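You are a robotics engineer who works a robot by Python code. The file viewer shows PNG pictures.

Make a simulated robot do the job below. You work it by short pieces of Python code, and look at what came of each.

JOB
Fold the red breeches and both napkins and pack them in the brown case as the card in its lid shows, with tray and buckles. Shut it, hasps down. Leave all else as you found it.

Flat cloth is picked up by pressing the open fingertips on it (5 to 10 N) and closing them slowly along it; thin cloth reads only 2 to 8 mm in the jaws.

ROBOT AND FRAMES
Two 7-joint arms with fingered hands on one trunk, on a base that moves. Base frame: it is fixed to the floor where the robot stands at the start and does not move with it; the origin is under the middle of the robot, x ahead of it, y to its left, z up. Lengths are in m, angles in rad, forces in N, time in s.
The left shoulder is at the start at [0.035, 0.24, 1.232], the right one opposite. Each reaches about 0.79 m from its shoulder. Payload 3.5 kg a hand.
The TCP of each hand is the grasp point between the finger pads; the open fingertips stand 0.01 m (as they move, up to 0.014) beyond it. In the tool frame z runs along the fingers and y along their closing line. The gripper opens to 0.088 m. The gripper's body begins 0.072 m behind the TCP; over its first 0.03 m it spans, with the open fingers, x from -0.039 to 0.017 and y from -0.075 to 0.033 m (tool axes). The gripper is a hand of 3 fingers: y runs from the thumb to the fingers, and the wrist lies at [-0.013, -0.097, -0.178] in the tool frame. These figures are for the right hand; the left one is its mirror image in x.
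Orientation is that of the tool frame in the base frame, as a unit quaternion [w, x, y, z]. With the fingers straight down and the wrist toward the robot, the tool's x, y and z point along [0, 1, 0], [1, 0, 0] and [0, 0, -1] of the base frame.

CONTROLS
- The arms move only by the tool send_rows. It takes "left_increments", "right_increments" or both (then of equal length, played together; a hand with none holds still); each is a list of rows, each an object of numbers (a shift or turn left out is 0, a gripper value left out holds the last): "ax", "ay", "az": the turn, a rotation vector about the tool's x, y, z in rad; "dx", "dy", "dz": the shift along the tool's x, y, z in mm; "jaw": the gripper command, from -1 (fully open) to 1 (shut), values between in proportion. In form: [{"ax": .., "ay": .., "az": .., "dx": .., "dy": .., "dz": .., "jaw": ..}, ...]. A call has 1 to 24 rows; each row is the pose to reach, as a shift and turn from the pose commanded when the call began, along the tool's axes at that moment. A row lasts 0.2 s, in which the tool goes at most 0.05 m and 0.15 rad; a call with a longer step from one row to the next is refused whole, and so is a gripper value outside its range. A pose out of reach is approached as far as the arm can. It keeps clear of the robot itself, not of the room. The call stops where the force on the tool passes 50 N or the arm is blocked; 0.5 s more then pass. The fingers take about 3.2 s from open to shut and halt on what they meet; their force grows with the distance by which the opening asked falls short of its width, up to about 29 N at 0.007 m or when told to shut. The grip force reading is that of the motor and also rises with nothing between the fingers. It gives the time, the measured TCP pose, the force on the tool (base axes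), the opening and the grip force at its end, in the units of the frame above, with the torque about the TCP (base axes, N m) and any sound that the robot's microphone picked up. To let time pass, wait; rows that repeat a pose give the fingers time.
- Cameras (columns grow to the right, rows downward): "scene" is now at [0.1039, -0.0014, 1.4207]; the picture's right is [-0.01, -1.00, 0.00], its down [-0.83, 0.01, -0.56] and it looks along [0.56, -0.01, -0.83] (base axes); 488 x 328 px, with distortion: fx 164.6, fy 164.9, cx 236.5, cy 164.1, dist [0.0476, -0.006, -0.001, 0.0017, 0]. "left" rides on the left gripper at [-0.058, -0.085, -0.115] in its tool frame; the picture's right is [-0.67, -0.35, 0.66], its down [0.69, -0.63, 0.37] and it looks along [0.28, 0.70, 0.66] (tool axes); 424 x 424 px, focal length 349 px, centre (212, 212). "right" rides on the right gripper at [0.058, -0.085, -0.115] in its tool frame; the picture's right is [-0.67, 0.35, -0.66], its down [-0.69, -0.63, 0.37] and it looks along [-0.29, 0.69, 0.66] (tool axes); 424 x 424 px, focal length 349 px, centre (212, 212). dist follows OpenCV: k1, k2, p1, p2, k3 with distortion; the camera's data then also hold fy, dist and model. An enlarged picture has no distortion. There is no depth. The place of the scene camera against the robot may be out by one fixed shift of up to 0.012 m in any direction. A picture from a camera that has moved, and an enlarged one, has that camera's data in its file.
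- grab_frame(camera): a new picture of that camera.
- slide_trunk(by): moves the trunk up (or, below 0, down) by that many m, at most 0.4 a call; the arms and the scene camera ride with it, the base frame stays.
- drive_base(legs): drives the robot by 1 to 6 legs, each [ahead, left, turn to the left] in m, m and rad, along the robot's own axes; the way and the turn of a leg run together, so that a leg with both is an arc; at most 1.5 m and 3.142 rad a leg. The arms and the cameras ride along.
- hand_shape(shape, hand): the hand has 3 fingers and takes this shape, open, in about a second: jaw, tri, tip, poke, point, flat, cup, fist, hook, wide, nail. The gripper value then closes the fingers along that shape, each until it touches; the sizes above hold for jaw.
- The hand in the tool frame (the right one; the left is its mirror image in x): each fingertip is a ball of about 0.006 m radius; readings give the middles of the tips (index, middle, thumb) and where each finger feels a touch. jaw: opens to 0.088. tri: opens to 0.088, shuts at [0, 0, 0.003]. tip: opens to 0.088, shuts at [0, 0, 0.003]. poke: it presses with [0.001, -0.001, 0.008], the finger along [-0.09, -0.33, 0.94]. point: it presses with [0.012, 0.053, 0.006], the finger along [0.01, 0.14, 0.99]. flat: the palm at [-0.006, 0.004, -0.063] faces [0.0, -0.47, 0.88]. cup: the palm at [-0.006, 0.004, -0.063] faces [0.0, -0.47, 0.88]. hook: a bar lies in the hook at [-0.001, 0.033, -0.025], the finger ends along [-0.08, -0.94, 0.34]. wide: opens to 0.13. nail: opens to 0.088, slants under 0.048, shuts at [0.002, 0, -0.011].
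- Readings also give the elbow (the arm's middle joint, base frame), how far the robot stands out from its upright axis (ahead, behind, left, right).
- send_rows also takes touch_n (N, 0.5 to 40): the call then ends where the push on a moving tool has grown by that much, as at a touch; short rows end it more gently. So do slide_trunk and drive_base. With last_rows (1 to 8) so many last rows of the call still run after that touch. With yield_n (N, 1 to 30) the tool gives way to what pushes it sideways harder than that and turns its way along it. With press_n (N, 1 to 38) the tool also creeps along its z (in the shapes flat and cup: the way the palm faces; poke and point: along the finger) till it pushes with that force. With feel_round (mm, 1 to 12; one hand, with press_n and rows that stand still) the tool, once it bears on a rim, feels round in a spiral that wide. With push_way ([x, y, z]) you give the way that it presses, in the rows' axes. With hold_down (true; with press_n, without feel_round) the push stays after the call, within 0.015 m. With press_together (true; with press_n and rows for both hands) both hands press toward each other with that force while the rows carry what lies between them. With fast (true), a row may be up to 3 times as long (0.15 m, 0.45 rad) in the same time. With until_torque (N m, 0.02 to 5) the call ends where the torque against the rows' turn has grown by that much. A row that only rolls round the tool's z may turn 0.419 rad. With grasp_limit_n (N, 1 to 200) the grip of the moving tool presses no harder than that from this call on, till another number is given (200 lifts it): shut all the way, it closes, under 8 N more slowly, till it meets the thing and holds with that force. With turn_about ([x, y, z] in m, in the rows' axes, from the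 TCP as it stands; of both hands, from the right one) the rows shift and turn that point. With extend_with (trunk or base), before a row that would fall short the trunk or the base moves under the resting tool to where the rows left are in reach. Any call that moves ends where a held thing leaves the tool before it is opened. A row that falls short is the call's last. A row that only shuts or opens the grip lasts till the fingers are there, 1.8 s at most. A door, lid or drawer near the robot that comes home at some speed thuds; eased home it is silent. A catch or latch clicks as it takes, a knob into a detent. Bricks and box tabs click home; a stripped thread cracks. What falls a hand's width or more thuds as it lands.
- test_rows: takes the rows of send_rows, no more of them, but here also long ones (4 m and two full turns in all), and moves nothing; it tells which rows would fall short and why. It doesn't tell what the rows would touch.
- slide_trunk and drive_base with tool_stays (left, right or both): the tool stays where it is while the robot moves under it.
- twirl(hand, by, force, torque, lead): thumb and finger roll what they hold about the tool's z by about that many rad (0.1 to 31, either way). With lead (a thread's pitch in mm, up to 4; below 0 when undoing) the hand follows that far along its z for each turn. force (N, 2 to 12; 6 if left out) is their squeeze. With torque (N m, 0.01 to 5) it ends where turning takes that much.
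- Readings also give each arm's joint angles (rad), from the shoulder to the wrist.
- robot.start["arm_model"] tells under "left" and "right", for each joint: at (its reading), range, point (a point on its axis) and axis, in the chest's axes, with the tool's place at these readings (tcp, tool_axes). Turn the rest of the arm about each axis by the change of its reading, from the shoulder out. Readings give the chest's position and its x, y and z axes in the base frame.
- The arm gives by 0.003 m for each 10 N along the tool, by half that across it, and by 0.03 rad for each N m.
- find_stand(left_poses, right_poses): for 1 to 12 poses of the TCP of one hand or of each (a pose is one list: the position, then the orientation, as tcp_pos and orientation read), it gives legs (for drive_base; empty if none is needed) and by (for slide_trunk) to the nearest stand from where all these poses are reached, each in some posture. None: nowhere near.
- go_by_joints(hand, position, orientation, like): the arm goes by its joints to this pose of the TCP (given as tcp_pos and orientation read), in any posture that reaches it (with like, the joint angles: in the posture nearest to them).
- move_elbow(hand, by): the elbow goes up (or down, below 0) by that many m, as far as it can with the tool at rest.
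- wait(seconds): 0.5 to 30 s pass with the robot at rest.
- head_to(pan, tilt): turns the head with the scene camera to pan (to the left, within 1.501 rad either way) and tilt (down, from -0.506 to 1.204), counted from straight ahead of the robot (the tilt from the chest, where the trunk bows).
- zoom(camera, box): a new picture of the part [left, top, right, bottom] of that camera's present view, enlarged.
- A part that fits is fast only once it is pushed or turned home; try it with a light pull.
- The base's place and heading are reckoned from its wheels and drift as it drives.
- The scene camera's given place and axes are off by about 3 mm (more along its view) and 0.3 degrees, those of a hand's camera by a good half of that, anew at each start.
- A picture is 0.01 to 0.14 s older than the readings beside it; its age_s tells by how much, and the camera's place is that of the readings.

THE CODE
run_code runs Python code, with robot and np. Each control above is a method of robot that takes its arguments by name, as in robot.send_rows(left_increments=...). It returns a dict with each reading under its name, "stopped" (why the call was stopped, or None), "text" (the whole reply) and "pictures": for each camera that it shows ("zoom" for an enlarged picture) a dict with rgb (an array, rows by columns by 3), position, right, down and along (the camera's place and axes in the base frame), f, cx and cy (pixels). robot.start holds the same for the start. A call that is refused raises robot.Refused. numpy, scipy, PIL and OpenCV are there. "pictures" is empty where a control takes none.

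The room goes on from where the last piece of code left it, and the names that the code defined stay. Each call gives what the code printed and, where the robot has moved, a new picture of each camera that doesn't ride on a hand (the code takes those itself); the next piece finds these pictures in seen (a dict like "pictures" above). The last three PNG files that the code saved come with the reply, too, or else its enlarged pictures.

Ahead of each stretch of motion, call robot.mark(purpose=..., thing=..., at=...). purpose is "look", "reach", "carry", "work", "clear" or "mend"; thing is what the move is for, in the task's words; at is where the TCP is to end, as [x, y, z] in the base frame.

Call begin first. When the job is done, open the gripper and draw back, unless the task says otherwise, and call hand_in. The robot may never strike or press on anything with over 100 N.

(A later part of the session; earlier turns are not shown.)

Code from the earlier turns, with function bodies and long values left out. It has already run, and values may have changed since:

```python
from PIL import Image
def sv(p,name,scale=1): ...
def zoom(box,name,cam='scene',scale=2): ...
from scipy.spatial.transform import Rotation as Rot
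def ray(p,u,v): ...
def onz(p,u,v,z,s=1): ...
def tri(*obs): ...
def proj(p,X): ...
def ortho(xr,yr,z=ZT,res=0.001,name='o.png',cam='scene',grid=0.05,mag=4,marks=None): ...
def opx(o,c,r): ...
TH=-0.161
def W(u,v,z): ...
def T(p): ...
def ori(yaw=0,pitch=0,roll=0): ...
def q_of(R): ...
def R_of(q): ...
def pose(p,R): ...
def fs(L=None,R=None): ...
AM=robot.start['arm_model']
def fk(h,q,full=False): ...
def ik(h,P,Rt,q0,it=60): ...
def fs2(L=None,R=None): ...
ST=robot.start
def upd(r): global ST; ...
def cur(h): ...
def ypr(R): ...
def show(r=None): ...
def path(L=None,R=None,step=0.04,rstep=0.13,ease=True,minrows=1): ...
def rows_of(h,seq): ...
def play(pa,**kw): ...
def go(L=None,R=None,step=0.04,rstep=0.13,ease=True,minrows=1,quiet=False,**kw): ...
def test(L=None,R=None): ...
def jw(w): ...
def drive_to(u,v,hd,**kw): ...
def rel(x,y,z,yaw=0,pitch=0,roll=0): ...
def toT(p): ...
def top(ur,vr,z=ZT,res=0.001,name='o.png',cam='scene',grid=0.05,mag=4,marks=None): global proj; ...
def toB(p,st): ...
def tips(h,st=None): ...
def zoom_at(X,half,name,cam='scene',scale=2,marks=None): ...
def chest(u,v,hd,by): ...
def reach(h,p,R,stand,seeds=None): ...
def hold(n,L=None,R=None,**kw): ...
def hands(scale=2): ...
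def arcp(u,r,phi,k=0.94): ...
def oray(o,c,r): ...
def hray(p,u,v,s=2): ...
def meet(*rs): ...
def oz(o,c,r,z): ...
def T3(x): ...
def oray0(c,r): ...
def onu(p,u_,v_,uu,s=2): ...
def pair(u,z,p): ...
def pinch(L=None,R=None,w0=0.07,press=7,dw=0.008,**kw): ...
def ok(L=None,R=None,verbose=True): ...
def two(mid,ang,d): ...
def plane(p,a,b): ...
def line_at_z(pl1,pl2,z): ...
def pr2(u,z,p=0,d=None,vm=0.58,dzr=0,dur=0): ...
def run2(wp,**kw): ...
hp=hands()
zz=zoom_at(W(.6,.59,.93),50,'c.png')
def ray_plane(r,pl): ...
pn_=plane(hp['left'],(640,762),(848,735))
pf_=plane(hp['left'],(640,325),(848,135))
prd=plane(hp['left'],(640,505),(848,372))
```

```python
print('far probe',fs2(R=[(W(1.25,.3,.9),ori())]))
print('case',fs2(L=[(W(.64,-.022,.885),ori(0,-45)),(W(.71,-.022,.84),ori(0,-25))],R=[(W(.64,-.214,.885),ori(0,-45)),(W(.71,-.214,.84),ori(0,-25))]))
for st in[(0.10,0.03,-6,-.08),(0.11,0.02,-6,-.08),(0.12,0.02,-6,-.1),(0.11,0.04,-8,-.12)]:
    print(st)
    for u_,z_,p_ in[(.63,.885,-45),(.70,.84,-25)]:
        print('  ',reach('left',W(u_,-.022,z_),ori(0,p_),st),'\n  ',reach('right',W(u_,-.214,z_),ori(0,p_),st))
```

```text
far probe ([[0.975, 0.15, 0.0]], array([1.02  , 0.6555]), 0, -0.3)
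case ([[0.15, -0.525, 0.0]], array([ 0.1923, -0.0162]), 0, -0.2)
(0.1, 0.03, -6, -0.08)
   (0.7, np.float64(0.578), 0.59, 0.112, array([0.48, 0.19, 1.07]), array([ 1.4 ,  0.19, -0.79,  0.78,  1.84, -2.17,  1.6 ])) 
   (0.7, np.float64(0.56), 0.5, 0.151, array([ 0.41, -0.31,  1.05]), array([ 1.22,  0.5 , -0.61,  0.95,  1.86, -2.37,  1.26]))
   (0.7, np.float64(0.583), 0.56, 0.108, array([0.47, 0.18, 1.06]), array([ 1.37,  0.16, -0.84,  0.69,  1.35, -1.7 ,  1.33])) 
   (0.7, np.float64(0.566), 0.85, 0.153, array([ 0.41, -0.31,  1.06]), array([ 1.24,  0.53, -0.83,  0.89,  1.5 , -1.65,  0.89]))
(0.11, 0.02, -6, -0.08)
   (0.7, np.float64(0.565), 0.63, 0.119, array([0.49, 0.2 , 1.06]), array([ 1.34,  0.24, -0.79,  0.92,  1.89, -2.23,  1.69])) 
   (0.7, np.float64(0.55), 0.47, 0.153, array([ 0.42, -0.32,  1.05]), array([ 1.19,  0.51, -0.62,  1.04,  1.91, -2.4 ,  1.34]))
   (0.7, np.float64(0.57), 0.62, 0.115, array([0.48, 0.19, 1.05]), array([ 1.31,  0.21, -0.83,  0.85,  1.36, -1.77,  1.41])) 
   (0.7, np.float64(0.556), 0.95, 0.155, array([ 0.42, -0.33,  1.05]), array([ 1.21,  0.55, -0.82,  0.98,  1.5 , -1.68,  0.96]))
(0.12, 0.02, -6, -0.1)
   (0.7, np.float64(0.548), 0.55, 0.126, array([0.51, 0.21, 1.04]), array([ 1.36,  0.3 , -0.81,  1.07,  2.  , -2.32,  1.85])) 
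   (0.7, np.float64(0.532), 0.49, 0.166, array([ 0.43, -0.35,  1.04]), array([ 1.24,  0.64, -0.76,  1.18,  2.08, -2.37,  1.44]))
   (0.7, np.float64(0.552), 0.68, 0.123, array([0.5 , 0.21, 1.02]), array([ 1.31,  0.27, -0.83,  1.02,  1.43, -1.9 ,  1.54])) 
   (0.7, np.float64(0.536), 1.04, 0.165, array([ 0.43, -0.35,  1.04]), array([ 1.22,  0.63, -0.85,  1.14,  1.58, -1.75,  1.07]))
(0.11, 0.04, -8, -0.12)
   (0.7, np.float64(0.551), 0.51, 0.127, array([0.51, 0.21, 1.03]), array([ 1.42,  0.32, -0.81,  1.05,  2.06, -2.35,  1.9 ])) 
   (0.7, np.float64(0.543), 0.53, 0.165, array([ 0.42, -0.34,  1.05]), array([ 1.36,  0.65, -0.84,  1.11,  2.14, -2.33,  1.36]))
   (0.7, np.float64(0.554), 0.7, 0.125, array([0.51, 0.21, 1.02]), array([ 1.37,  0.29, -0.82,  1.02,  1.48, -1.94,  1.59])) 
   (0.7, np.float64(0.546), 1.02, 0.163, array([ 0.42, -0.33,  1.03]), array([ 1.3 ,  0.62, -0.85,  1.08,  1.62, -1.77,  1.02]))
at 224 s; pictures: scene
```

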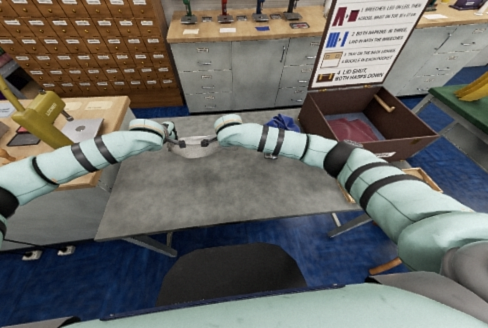

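```python
show()
```

```text
t 223.5 stopped: None
  left T [0.6004 0.6877 0.9546] ypr [-0.1 11.6  0.2] F [0.3, -1.2, -0.9] w 0.0 g 28.7 elb [0.3  0.93 1.14] q [ 0.94  0.92 -1.04  1.84  0.8  -1.37  1.64]
  right T [0.5997 0.4954 0.9557] ypr [-0.2 12.1  0. ] F [2.1, 2.0, -0.6] w 0.0 g 29.2 elb [0.35 0.22 1.1 ] q [ 1.06  0.42 -1.07  1.6   0.76 -1.67  1.8 ]
  base [0.0444 0.5094] -0.2 chest [0.0347 0.5099 1.2324] bow 0.062 trunk [-0.307, 0.148] out [0.59, 0.26, 0.5, 0.35]
  > left joints allow a turn about the tool's z of: [0.873, -1.92]
  > right joints allow a turn about the tool's z of: [1.396, -2.443]
at 224 s; pictures: none, as the robot has not moved
```

```python
p=robot.grab_frame(camera='scene')['pictures']['scene'];sv(p,'s.png',2)
zoom_at(W(0.6,0.59,0.93),70,'z.png',scale=2)
hp=hands()
import subprocess;print(subprocess.run(['date','-u'],capture_output=True,text=True).stdout)
im=Image.new('RGB',(1696,848));im.paste(Image.open('a.png'),(0,0));im.paste(Image.open('b.png'),(848,0));im.save('ab.png')
sv(p,'s.png',2);zoom_at(W(0.6,0.59,0.93),70,'z.png',scale=2);im.save('ab.png')
```

```text
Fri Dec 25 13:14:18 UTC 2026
at 224 s; pictures: s.png, z.png, ab.png
```

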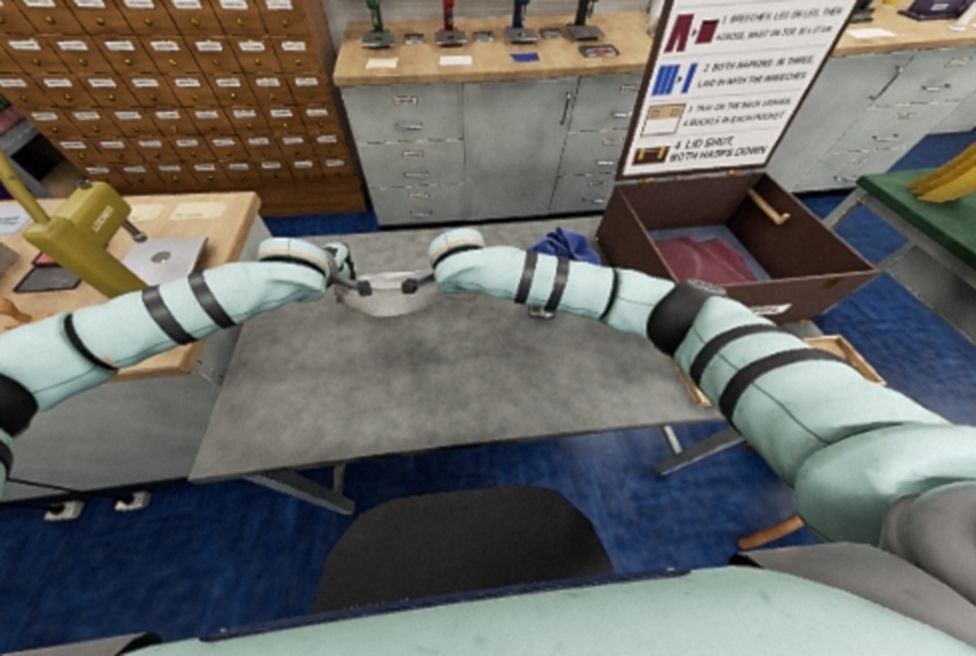

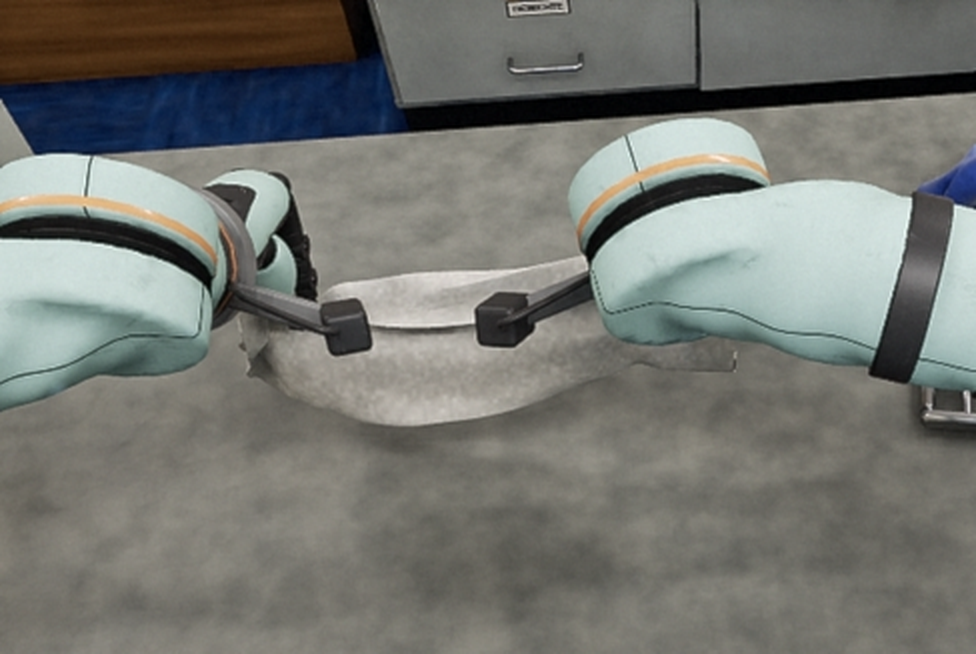

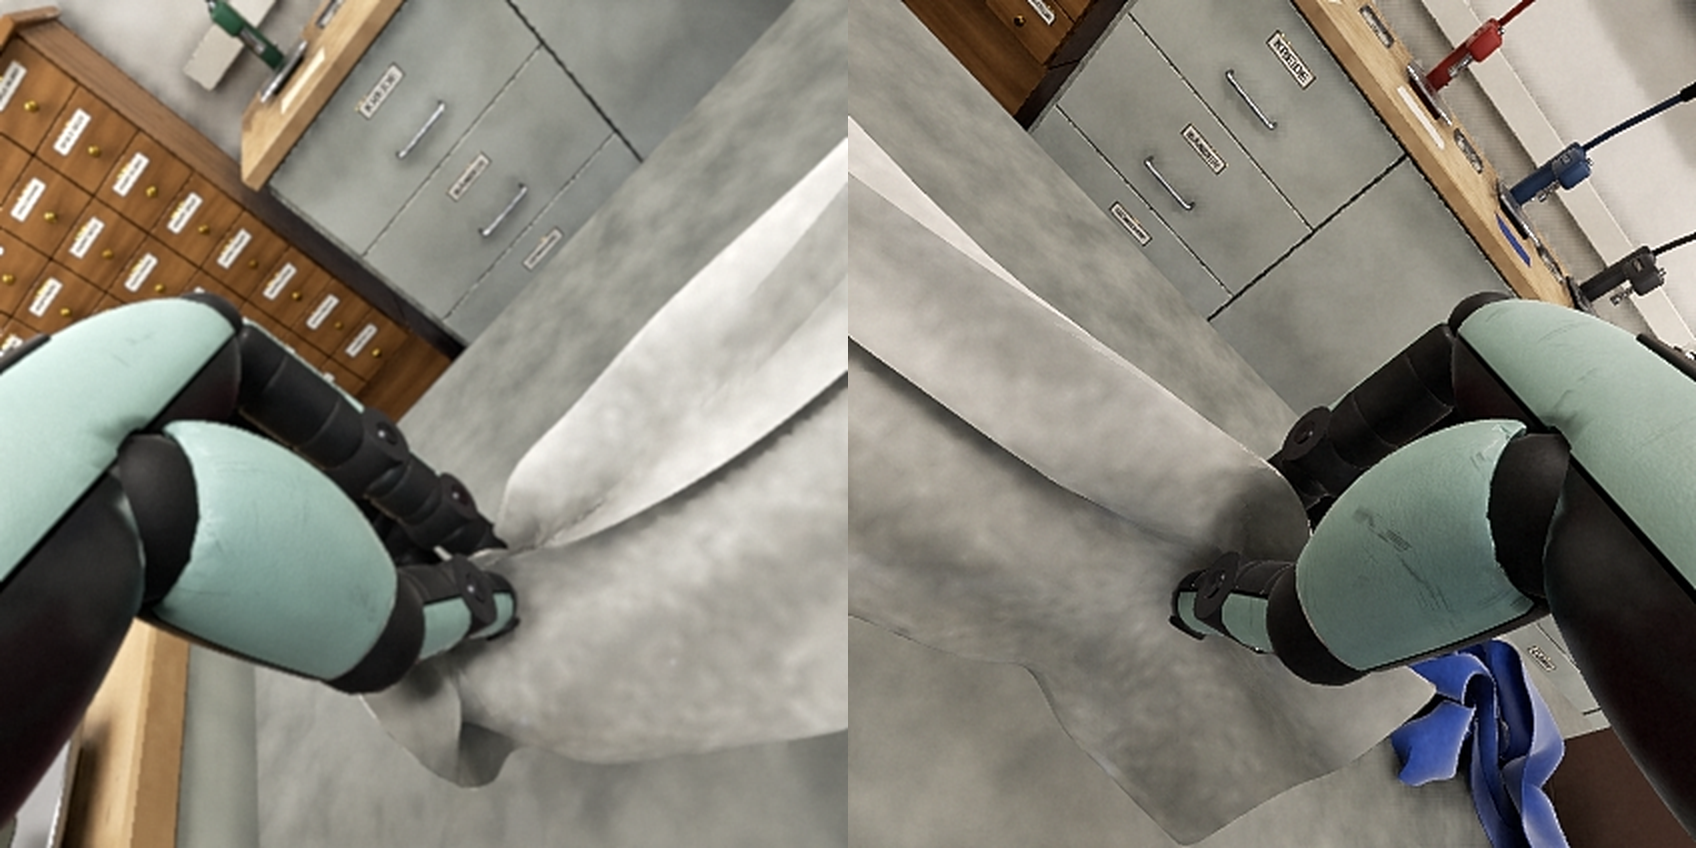

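```python
print(np.round(AM['left']['range'],2).tolist());print(np.round(AM['right']['range'],2).tolist())
dn=0.192
for stand in [(0.11,0.02,-6,0),(0.11,0.02,-6,-0.09),(0.11,0.0,0,-0.09),(0.11,0.02,-6,-0.14)]:
    print('stand',stand)
    for (u,z,p_) in [(0.63,1.06,-20),(0.63,1.06,-45),(0.63,0.885,-45),(0.67,0.86,-35),(0.70,0.84,-25),(0.72,0.835,-25)]:
        if z>1 and stand[3]<0: continue
        if z<1 and stand[3]==0: continue
        L_,R_=pr2(u,z,p_,vm=-0.118)
        print('  ',u,z,p_,'L',reach('left',*L_,stand),'\n               R',reach('right',*R_,stand))
```

```text
[[-1.15, 2.97], [-0.4, 2.57], [-2.57, 2.57], [0.03, 2.51], [-2.86, 2.86], [-2.86, 2.86], [-3.0, 3.0]]
[[-1.15, 2.97], [-0.4, 2.57], [-2.57, 2.57], [0.03, 2.51], [-2.86, 2.86], [-2.86, 2.86], [-3.0, 3.0]]
stand (0.11, 0.02, -6, 0)
   0.63 1.06 -20 L (0.7, np.float64(0.508), 0.67, 0.136, array([0.48, 0.24, 1.18]), array([ 1.35,  0.39, -0.86,  1.35,  1.73, -2.19,  1.91])) 
               R (0.7, np.float64(0.484), 0.86, 0.182, array([ 0.37, -0.39,  1.19]), array([ 1.2 ,  0.79, -0.77,  1.49,  1.78, -2.  ,  1.35]))
   0.63 1.06 -45 L (0.7, np.float64(0.584), 0.62, 0.116, array([0.47, 0.18, 1.23]), array([ 1.54,  0.26, -0.98,  0.73,  2.19, -2.24,  1.65])) 
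               R (0.7, np.float64(0.571), 0.47, 0.154, array([ 0.42, -0.31,  1.21]), array([ 1.4 ,  0.56, -0.86,  0.87,  2.19, -2.39,  1.32]))
stand (0.11, 0.02, -6, -0.09)
   0.63 0.885 -45 L (0.7, np.float64(0.561), 0.6, 0.121, array([0.49, 0.2 , 1.05]), array([ 1.36,  0.26, -0.79,  0.96,  1.93, -2.27,  1.74])) 
               R (0.7, np.float64(0.546), 0.43, 0.155, array([ 0.42, -0.33,  1.04]), array([ 1.21,  0.53, -0.63,  1.07,  1.97, -2.44,  1.39]))
   0.67 0.86 -35 L (0.7, np.float64(0.567), 0.64, 0.118, array([0.49, 0.19, 1.05]), array([ 1.35,  0.24, -0.8 ,  0.89,  1.63, -2.02,  1.54])) 
               R (0.7, np.float64(0.553), 0.92, 0.16, array([ 0.43, -0.33,  1.06]), array([ 1.28,  0.59, -0.87,  1.01,  1.77, -1.94,  1.1 ]))
   0.7 0.84 -25 L (0.7, np.float64(0.566), 0.64, 0.118, array([0.49, 0.2 , 1.04]), array([ 1.32,  0.24, -0.83,  0.9 ,  1.39, -1.82,  1.45])) 
               R (0.7, np.float64(0.551), 0.97, 0.158, array([ 0.42, -0.33,  1.04]), array([ 1.22,  0.57, -0.81,  1.03,  1.52, -1.72,  0.99]))
   0.72 0.835 -25 L (0.7, np.float64(0.584), 0.58, 0.111, array([0.49, 0.17, 1.05]), array([ 1.38,  0.18, -0.83,  0.69,  1.36, -1.7 ,  1.31])) 
               R (0.7, np.float64(0.571), 0.8, 0.149, array([ 0.43, -0.31,  1.05]), array([ 1.28,  0.5 , -0.83,  0.84,  1.51, -1.64,  0.88]))
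stand (0.11, 0.0, 0, -0.09)
   0.63 0.885 -45 L (0.7, np.float64(0.577), 0.54, 0.106, array([0.47, 0.18, 1.07]), array([ 1.43,  0.14, -0.8 ,  0.79,  1.87, -2.22,  1.59])) 
               R (0.7, np.float64(0.521), 0.52, 0.178, array([ 0.45, -0.37,  1.17]), array([ 1.63,  0.9 , -1.65,  1.27,  2.34, -1.61,  1.11]))
   0.67 0.86 -35 L (0.7, np.float64(0.584), 0.51, 0.102, array([0.47, 0.17, 1.06]), array([ 1.43,  0.11, -0.82,  0.71,  1.59, -1.94,  1.38])) 
               R (0.7, np.float64(0.528), 0.88, 0.176, array([ 0.44, -0.36,  1.05]), array([ 1.18,  0.72, -0.81,  1.2 ,  1.8 , -1.99,  1.24]))
   0.7 0.84 -25 L (0.7, np.float64(0.582), 0.51, 0.102, array([0.46, 0.17, 1.05]), array([ 1.4 ,  0.11, -0.84,  0.72,  1.36, -1.73,  1.3 ])) 
               R (0.7, np.float64(0.526), 1.12, 0.175, array([ 0.44, -0.36,  1.04]), array([ 1.14,  0.72, -0.82,  1.21,  1.57, -1.74,  1.13]))
   0.72 0.835 -25 L None 
               R (0.7, np.float64(0.547), 1.02, 0.169, array([ 0.45, -0.35,  1.05]), array([ 1.19,  0.67, -0.85,  1.06,  1.56, -1.68,  1.04]))
stand (0.11, 0.02, -6, -0.14)
   0.63 0.885 -45 L (0.7, np.float64(0.544), 0.45, 0.131, array([0.52, 0.22, 1.02]), array([ 1.47,  0.36, -0.82,  1.12,  2.16, -2.41,  1.97])) 
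               R (0.7, np.float64(0.528), 0.41, 0.17, array([ 0.44, -0.36,  1.03]), array([ 1.36,  0.7 , -0.79,  1.23,  2.24, -2.45,  1.55]))
   0.67 0.86 -35 L (0.7, np.float64(0.549), 0.65, 0.128, array([0.51, 0.21, 1.01]), array([ 1.44,  0.33, -0.79,  1.07,  1.82, -2.22,  1.75])) 
               R (0.7, np.float64(0.534), 0.74, 0.168, array([ 0.44, -0.35,  1.02]), array([ 1.35,  0.68, -0.81,  1.18,  1.92, -2.12,  1.28]))
   0.7 0.84 -25 L (0.7, np.float64(0.545), 0.73, 0.129, array([0.51, 0.21, 1.  ]), array([ 1.4 ,  0.33, -0.81,  1.1 ,  1.55, -2.02,  1.64])) 
               R (0.7, np.float64(0.529), 0.99, 0.169, array([ 0.43, -0.36,  1.01]), array([ 1.31,  0.68, -0.82,  1.21,  1.67, -1.87,  1.15]))
   0.72 0.835 -25 L (0.7, np.float64(0.563), 0.69, 0.123, array([0.51, 0.2 , 1.01]), array([ 1.44,  0.29, -0.8 ,  0.94,  1.5 , -1.94,  1.51])) 
               R (0.7, np.float64(0.55), 1.02, 0.162, array([ 0.44, -0.34,  1.02]), array([ 1.36,  0.63, -0.84,  1.06,  1.65, -1.8 ,  1.06]))
at 224 s; pictures: none, as the robot has not moved
```

```python
def pre(stand,pose):
    """pose wanted at `stand` (u,v,hd) -> the same pose relative to the robot where it stands now"""
    x,y,h=ST['robot x, y, heading'];b1=W(stand[0],stand[1],0);h1=TH+np.radians(stand[2])
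    Rr=Rot.from_euler('z',h-h1);p=Rr.apply(pose[0]-np.array([b1[0],b1[1],0]))+np.array([x,y,0])
    return (p,Rr*pose[1])+tuple(pose[2:])
S1=(0.11,0.02,-6)
L_,R_=pr2(0.63,1.065,-25,vm=-0.123)
Lp,Rp=pre(S1,L_),pre(S1,R_)
print(T(Lp[0]),T(Rp[0]))
robot.mark(purpose='carry',thing='white napkin',at=[float(x) for x in R_[0]])
if ok([Lp],[Rp]):
    go([Lp],[Rp],step=0.035)
    zoom_at((Lp[0]+Rp[0])/2,80,'z.png',scale=2)
```

```text
[0.5665 0.5149 1.065 ] [0.5858 0.3239 1.065 ]
t 226.3 stopped: None
  left T [0.5664 0.5146 1.0646] ypr [  5.9 -25.   -0.1] F [-1.3, -0.2, -1.8] w 0.0 g 29.1 elb [0.39 0.77 1.23] q [ 1.5   0.46 -1.07  1.28  1.92 -2.02  1.85]
  right T [0.5868 0.3227 1.0645] ypr [  5.9 -25.   -0.1] F [0.0, 0.6, 0.7] w 0.0 g 29.2 elb [0.35 0.13 1.2 ] q [ 1.27  0.8  -0.85  1.42  1.91 -2.04  1.35]
  base [0.0444 0.5094] -0.2 chest [0.0355 0.5082 1.2322] bow 0.063 trunk [-0.307, 0.148] out [0.61, 0.26, 0.33, 0.45]
  > left joints allow a turn about the tool's z of: [1.745, -1.047]
  > right joints allow a turn about the tool's z of: [1.571, -1.396]
at 227 s; pictures: scene, z.png
```

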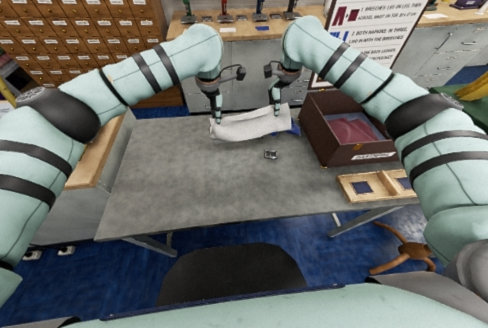

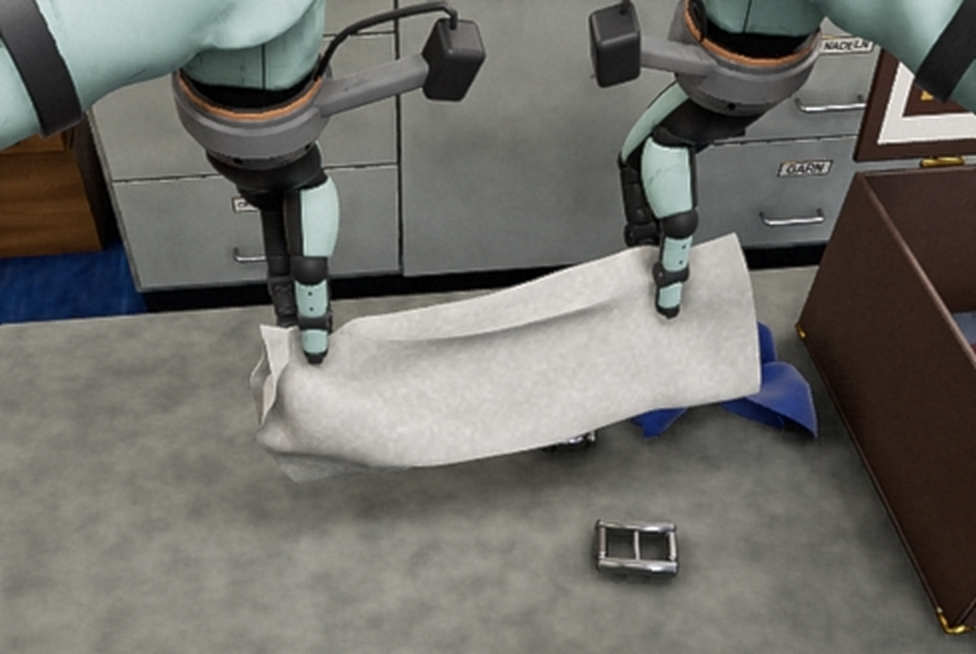

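```python
zoom_at(cur('left')[0]+np.array([0,0,-0.02]),32,'z0.png',scale=2)
drive_to(*S1)
zoom_at(W(0.65,-0.12,0.95),100,'z.png',scale=2)
hp=hands()
def ab():
    global hp
    hp=hands();im=Image.new('RGB',(1696,848));im.paste(Image.open('a.png'),(0,0));im.paste(Image.open('b.png'),(848,0))
    import os;os.remove('a.png');os.remove('b.png');im.save('ab.png');return hp
ab();Image.open('z0.png').save('z0.png');Image.open('z.png').save('z.png');Image.open('ab.png').save('ab.png')
```

```text
t 230.0 stopped: None
  left T [ 0.6275 -0.0521  1.0649] ypr [ -0.4 -25.   -0.1] F [-2.3, -0.3, -1.7] w 0.0 g 29.2 elb [0.48 0.22 1.23] q [ 1.5   0.46 -1.07  1.29  1.92 -2.02  1.85]
  right T [ 0.6268 -0.2447  1.064 ] ypr [ -0.5 -25.1   0.2] F [-1.3, -0.2, 0.5] w 0.0 g 29.1 elb [ 0.38 -0.41  1.2 ] q [ 1.27  0.8  -0.85  1.42  1.91 -2.03  1.34]
  base [0.1074 0.0018] -6.5 chest [ 9.9300e-02 -4.0000e-04  1.2322e+00] bow 0.062 trunk [-0.308, 0.147] out [0.61, 0.26, 0.32, 0.45]
at 231 s; pictures: scene, z0.png, z.png, ab.png
```

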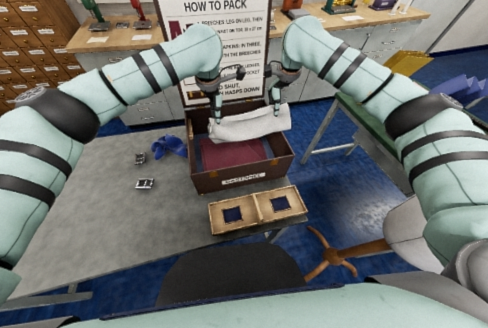

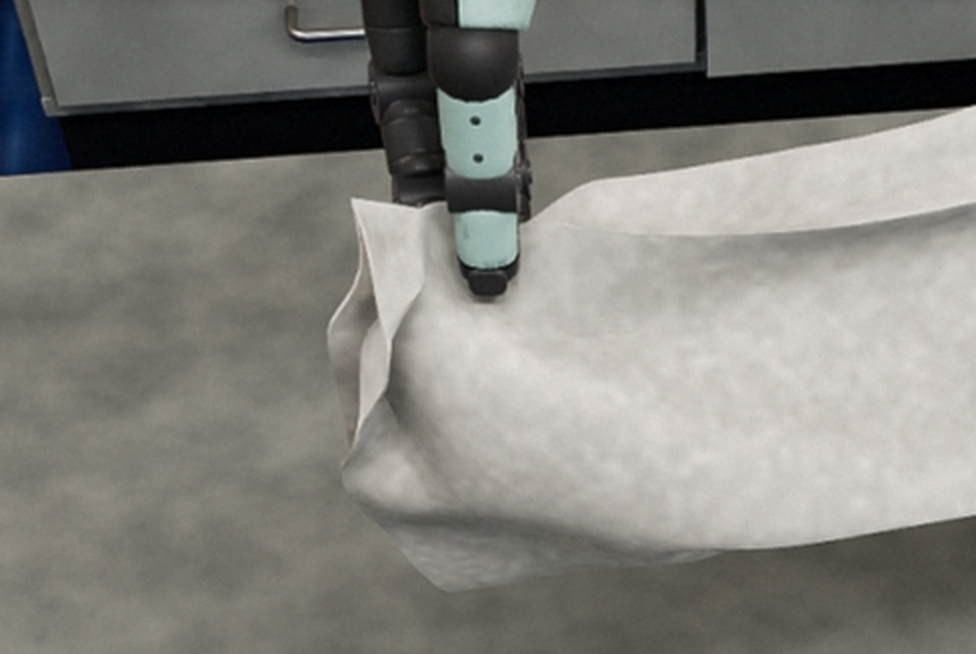

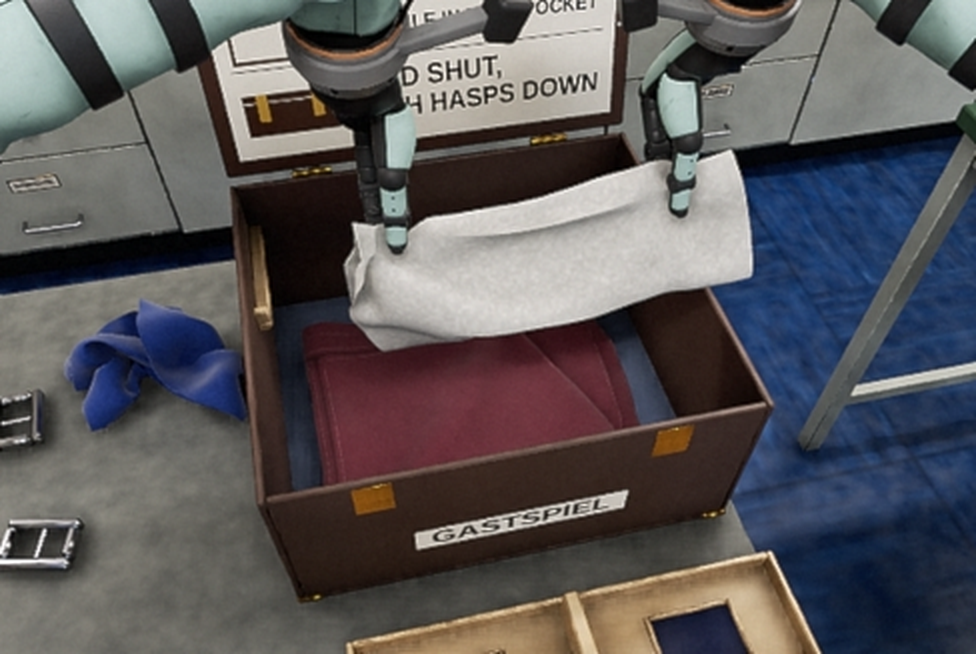

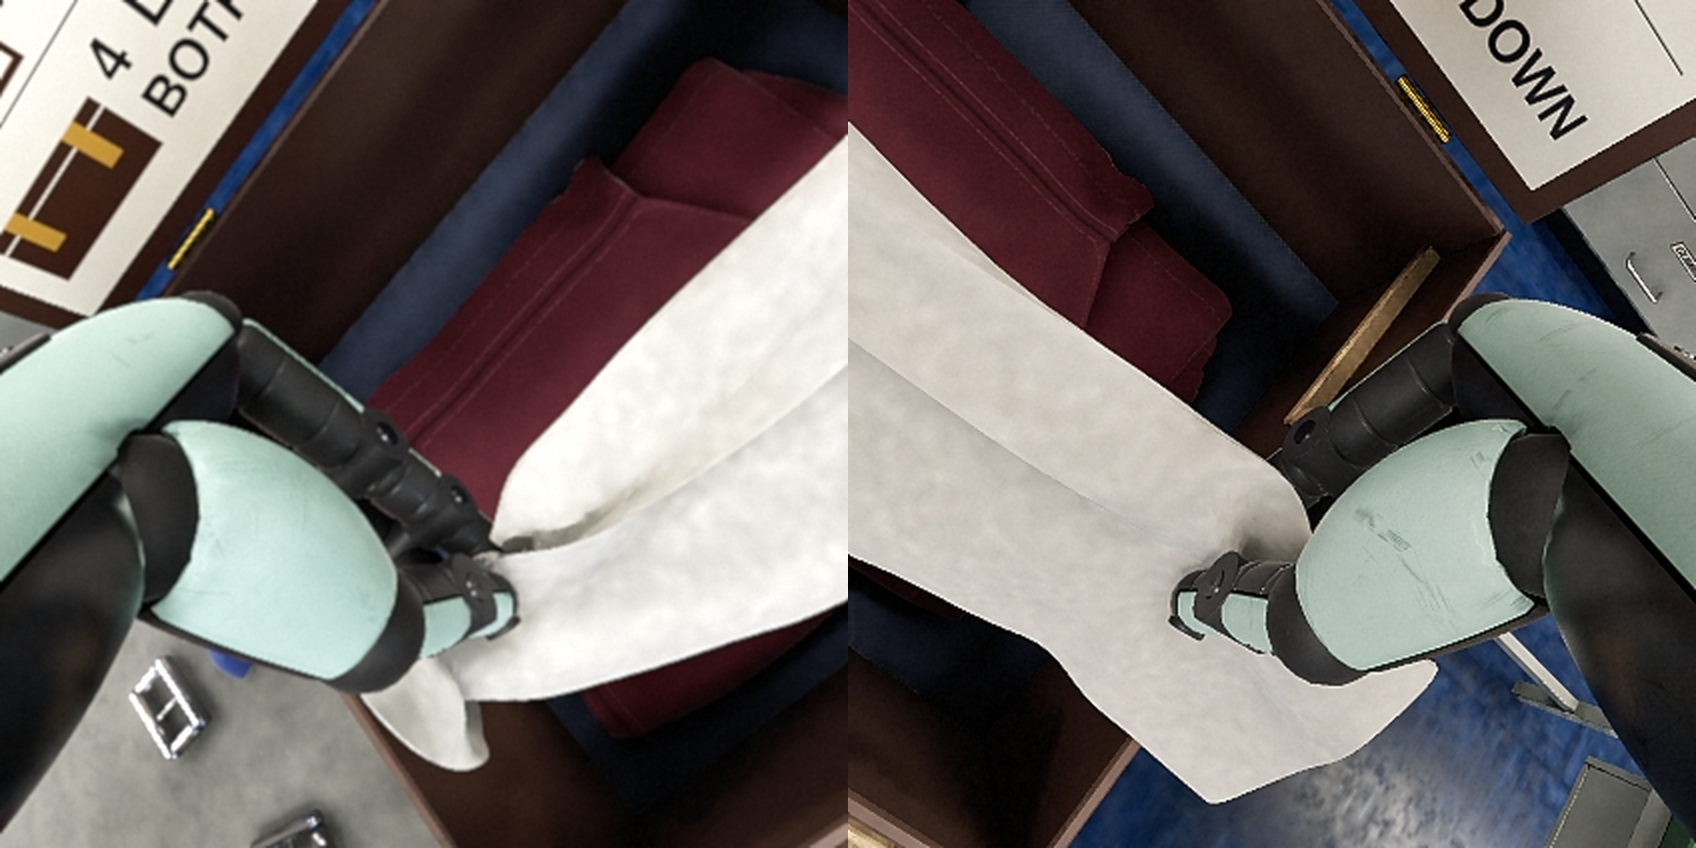

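```python
o=top((0.45,0.95),(-0.40,0.16),z=0.952,res=0.0007,name='o.png')
o=top((0.45,0.95),(-0.40,0.16),z=0.815,res=0.0007,name='o2.png')
```

```text
at 231 s; pictures: o.png, o2.png
```

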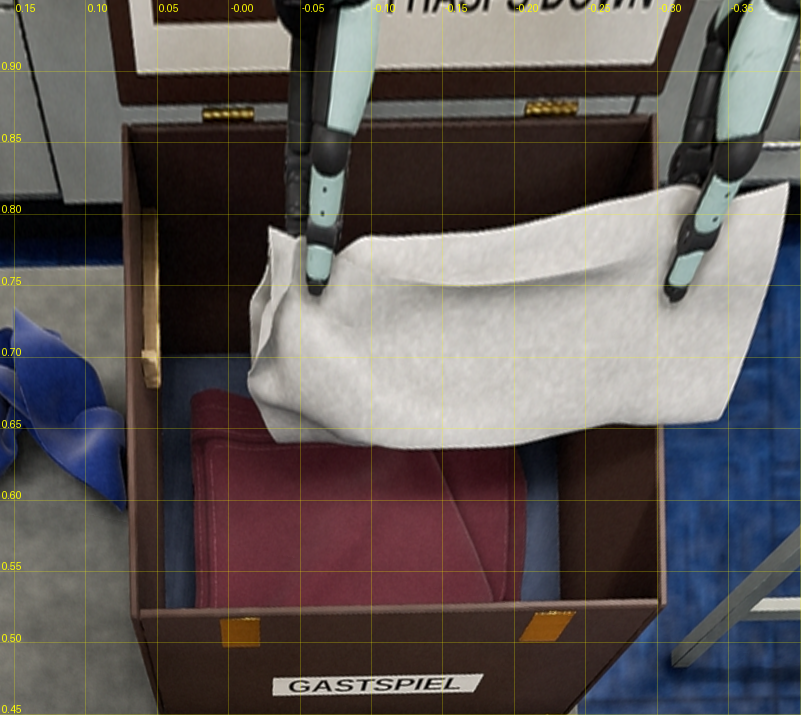

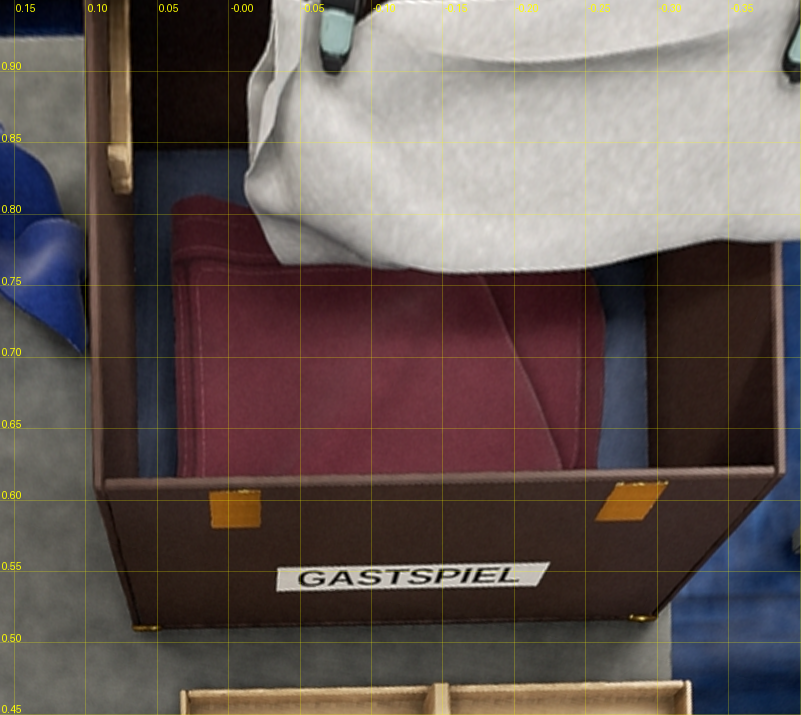

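```python
VM=-0.110
def pc(u,z,p=0,d=None,vm=None,yw=1.0):
    d=d or dn;vm=VM if vm is None else vm;s=np.sin(np.radians(yw))*d/2
    return (W(u-s,vm+d/2,z),ori(yw,p,0)),(W(u+s,vm-d/2,z),ori(yw,p,0))
robot.mark(purpose='carry',thing='white napkin',at=[float(x) for x in pc(0.63,0.90,-47)[1][0]])
r=run2([pc(0.63,1.035,-35)],step=0.03)
r=upd(robot.slide_trunk(by=-0.09));show(r)
r=run2([pc(0.63,0.905,-48)],step=0.025)
zoom_at(W(0.63,-0.11,0.90),70,'z.png',scale=2);ab()
```

```text
t 231.5 stopped: None
  left T [ 0.6279 -0.0122  1.0357] ypr [  1.  -34.9   0.1] F [-0.7, -0.2, -1.3] w 0.0 g 29.4 elb [0.48 0.24 1.21] q [ 1.43  0.5  -1.06  1.21  2.04 -2.05  1.76]
  right T [ 0.6312 -0.2047  1.0352] ypr [  1.  -35.1  -0.2] F [0.0, -0.6, 1.6] w 0.0 g 29.0 elb [ 0.4  -0.36  1.2 ] q [ 1.34  0.63 -0.93  1.16  2.01 -2.11  1.32]
  base [0.1074 0.0019] -6.4 chest [9.9500e-02 1.2000e-03 1.2322e+00] bow 0.062 trunk [-0.308, 0.147] out [0.62, 0.26, 0.35, 0.4]
  > left joints allow a turn about the tool's z of: [1.571, -0.873]
  > right joints allow a turn about the tool's z of: [1.222, -1.047]
t 233.2 stopped: None
  left T [ 0.6272 -0.0123  0.9471] ypr [  1.1 -34.8  -0. ] F [-1.4, 1.2, 0.1] w 0.0 g 29.3 elb [0.51 0.26 1.17] q [ 1.67  0.66 -1.34  1.39  2.16 -1.81  1.78]
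  right T [ 0.6308 -0.204   0.9473] ypr [  1.1 -34.8  -0.2] F [-2.2, 0.1, 1.0] w 0.0 g 29.5 elb [ 0.42 -0.39  1.15] q [ 1.54  0.81 -1.2   1.36  2.13 -1.9   1.35]
  base [0.1074 0.0019] -6.4 chest [ 0.1264 -0.0015  1.1399] bow 0.153 trunk [-0.218, 0.237] out [0.62, 0.26, 0.36, 0.42]
t 234.9 stopped: None
  left T [ 0.6303 -0.0141  0.9023] ypr [  1.  -48.1   0.1] F [-1.2, -0.1, 0.0] w 0.0 g 29.3 elb [0.51 0.22 1.13] q [ 1.59  0.51 -1.34  1.07  2.33 -1.9   1.61]
  right T [ 0.6337 -0.2065  0.9024] ypr [  0.9 -48.    0.2] F [-0.8, -0.5, 0.0] w 0.0 g 29.1 elb [ 0.44 -0.34  1.12] q [ 1.52  0.63 -1.25  1.01  2.29 -2.03  1.22]
  base [0.1074 0.0019] -6.4 chest [ 0.1276 -0.0016  1.1398] bow 0.154 trunk [-0.218, 0.237] out [0.67, 0.26, 0.33, 0.37]
  > left joints allow a turn about the tool's z of: [1.396, -0.698]
  > right joints allow a turn about the tool's z of: [1.047, -0.873]
at 236 s; pictures: scene, z.png, ab.png
```

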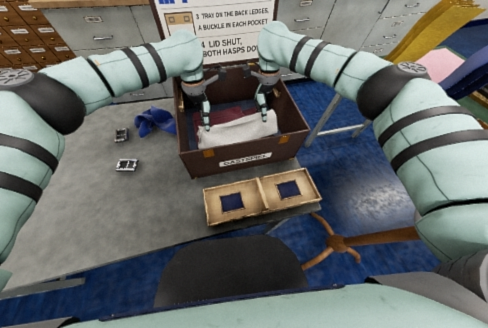

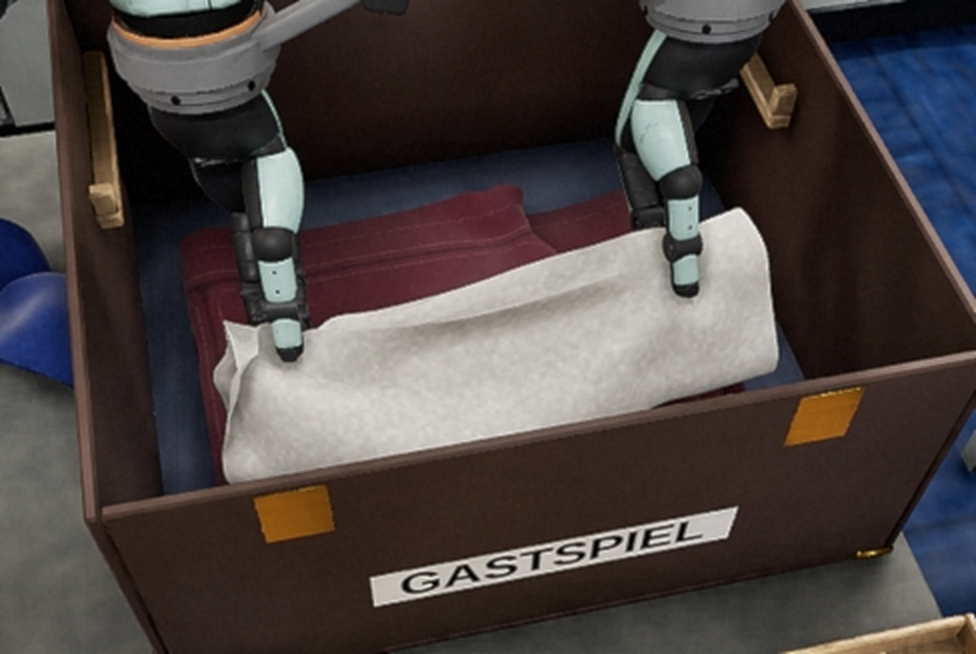

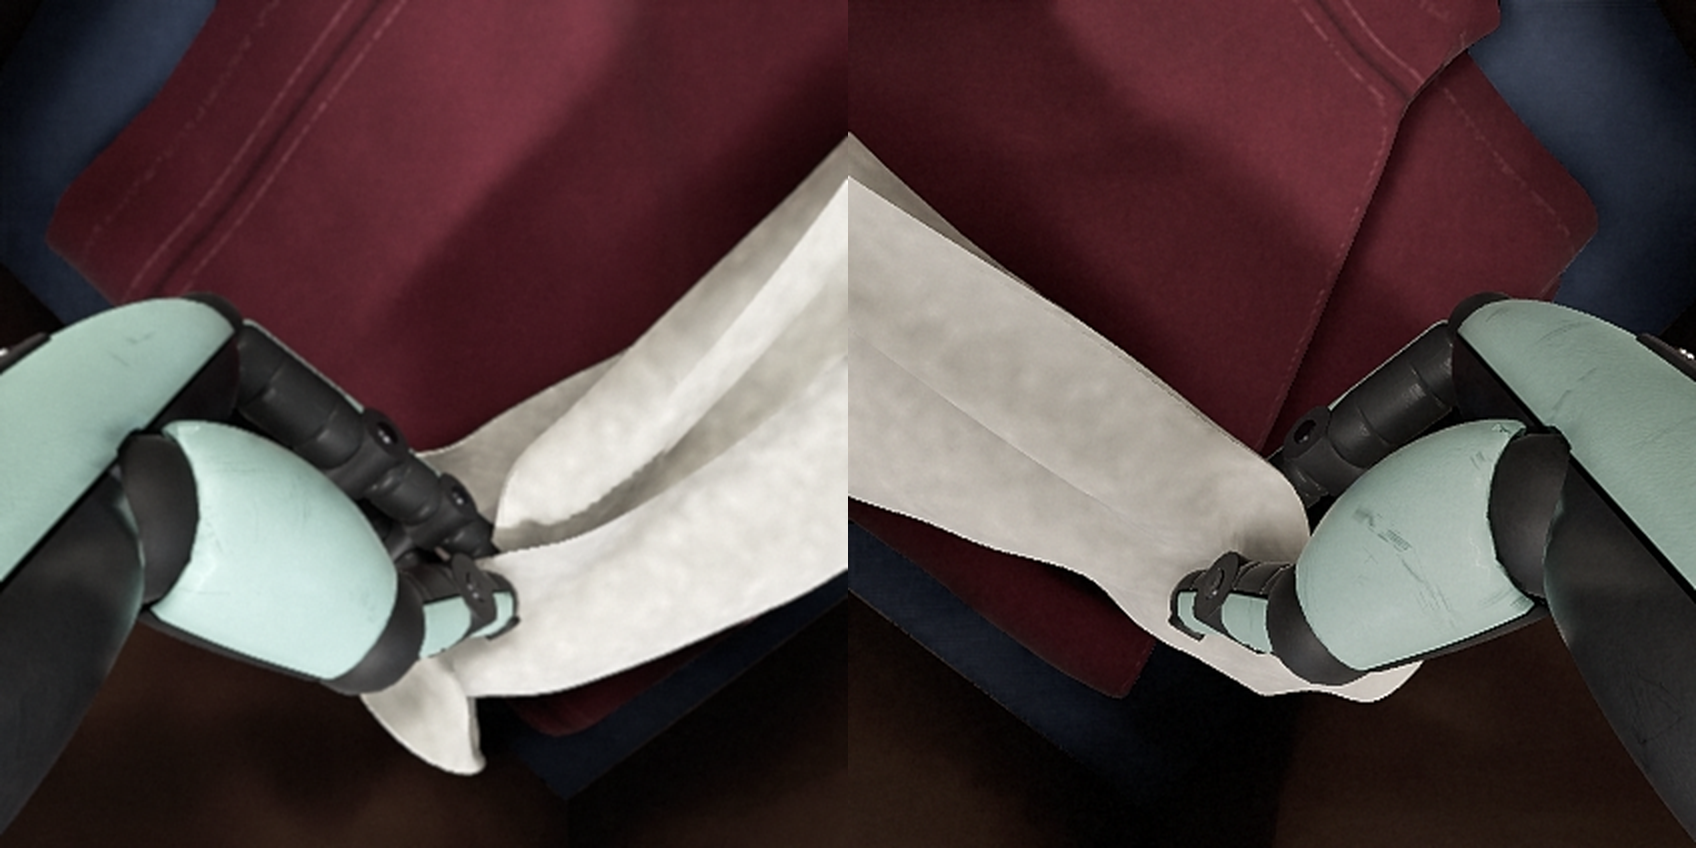

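```python
for px in [(440,455),(520,400),(630,350),(848,135)]:
    o_,d_=hray(hp['left'],*px)
    print(px,[ (o_+d_*(z-o_[2])/d_[2]).round(3).tolist() for z in (0.82,0.84,0.86)])
```

```text
(440, 455) [[0.642, -0.002, 0.82], [0.644, -0.008, 0.84], [0.646, -0.014, 0.86]]
(520, 400) [[0.637, -0.034, 0.82], [0.639, -0.037, 0.84], [0.642, -0.041, 0.86]]
(630, 350) [[0.625, -0.069, 0.82], [0.628, -0.069, 0.84], [0.632, -0.07, 0.86]]
(848, 135) [[0.628, -0.15, 0.82], [0.631, -0.143, 0.84], [0.634, -0.136, 0.86]]
at 236 s; pictures: none, as the robot has not moved
```

```python
wp=[pc(0.638,0.884,-48),pc(0.662,0.868,-46),pc(0.692,0.853,-38),pc(0.725,0.842,-28)]
for e in [(0.725,0.842,-28),(0.74,0.836,-25),(0.75,0.834,-22)]:
    w2=wp[:3]+[pc(*e)];print(e,ok([w[0] for w in w2],[w[1] for w in w2]))
robot.mark(purpose='work',thing='white napkin',at=[float(x) for x in wp[-1][1][0]])
r=run2(wp,step=0.014,rstep=0.06)
zoom_at(W(0.69,-0.11,0.84),60,'z.png',scale=2);ab()
```

```text
(0.725, 0.842, -28) True
(0.74, 0.836, -25) True
(0.75, 0.834, -22) True
t 242.3 stopped: None
  left T [ 0.7216 -0.0147  0.8429] ypr [  0.8 -27.9  -0.2] F [-0.2, -1.0, -0.2] w 0.0 g 29.4 elb [0.51 0.19 1.1 ] q [ 1.54  0.39 -1.36  0.82  1.85 -1.52  1.34]
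  right T [ 0.7251 -0.2065  0.8427] ypr [  1.2 -28.2   0.1] F [-1.7, -1.2, 1.0] w 0.0 g 28.8 elb [ 0.45 -0.3   1.09] q [ 1.48  0.47 -1.23  0.69  1.83 -1.52  0.84]
  base [0.1074 0.0019] -6.4 chest [ 0.1274 -0.0017  1.1399] bow 0.154 trunk [-0.218, 0.237] out [0.7, 0.26, 0.31, 0.33]
  > left joints allow a turn about the tool's z of: [0.873, -0.349]
  > right joints allow a turn about the tool's z of: [0.524, -0.349]
at 244 s; pictures: scene, z.png, ab.png
```

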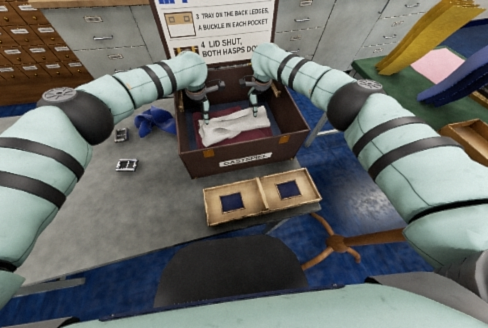

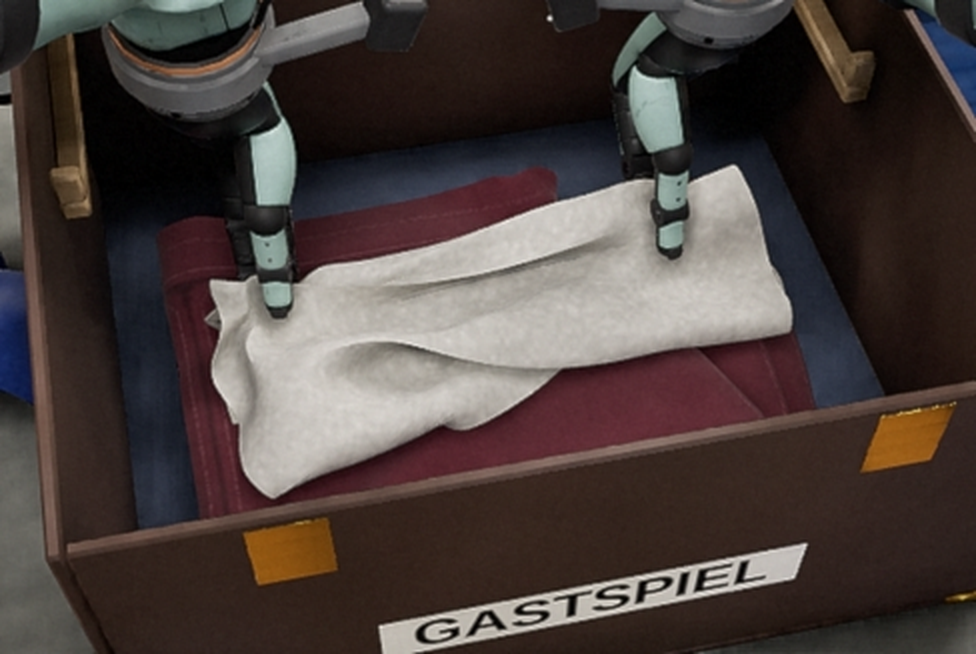

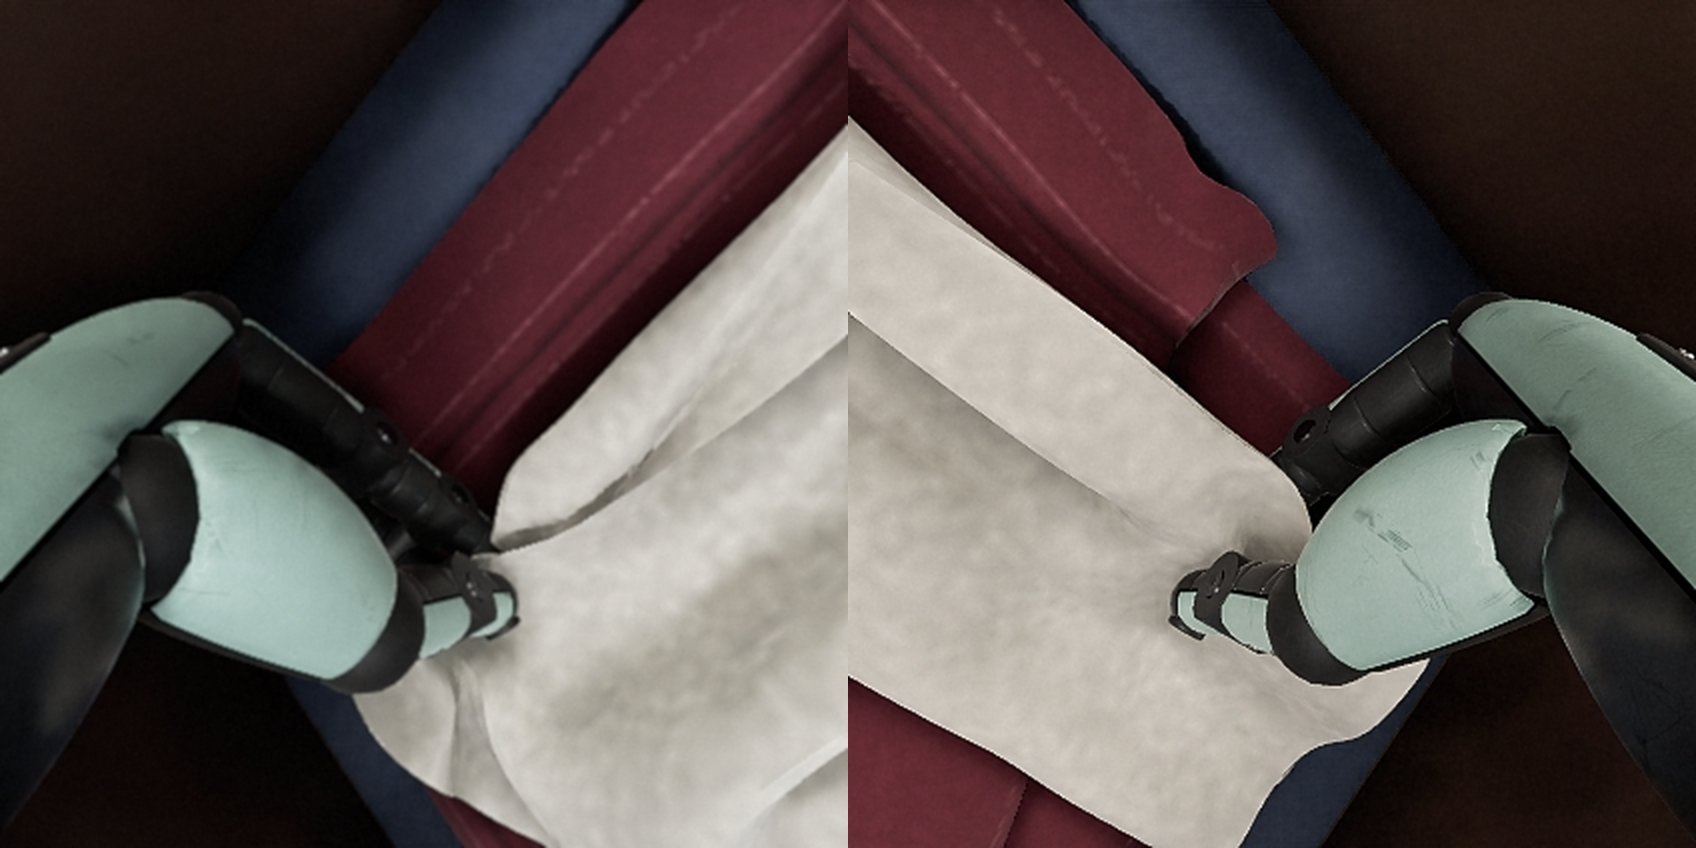

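```python
o=top((0.55,0.85),(-0.32,0.08),z=0.825,res=0.0004,name='o.png',mag=6)
zoom_at(W(0.675,-0.04,0.825),30,'z.png',scale=2)
```

```text
at 248 s; pictures: o.png, z.png
```

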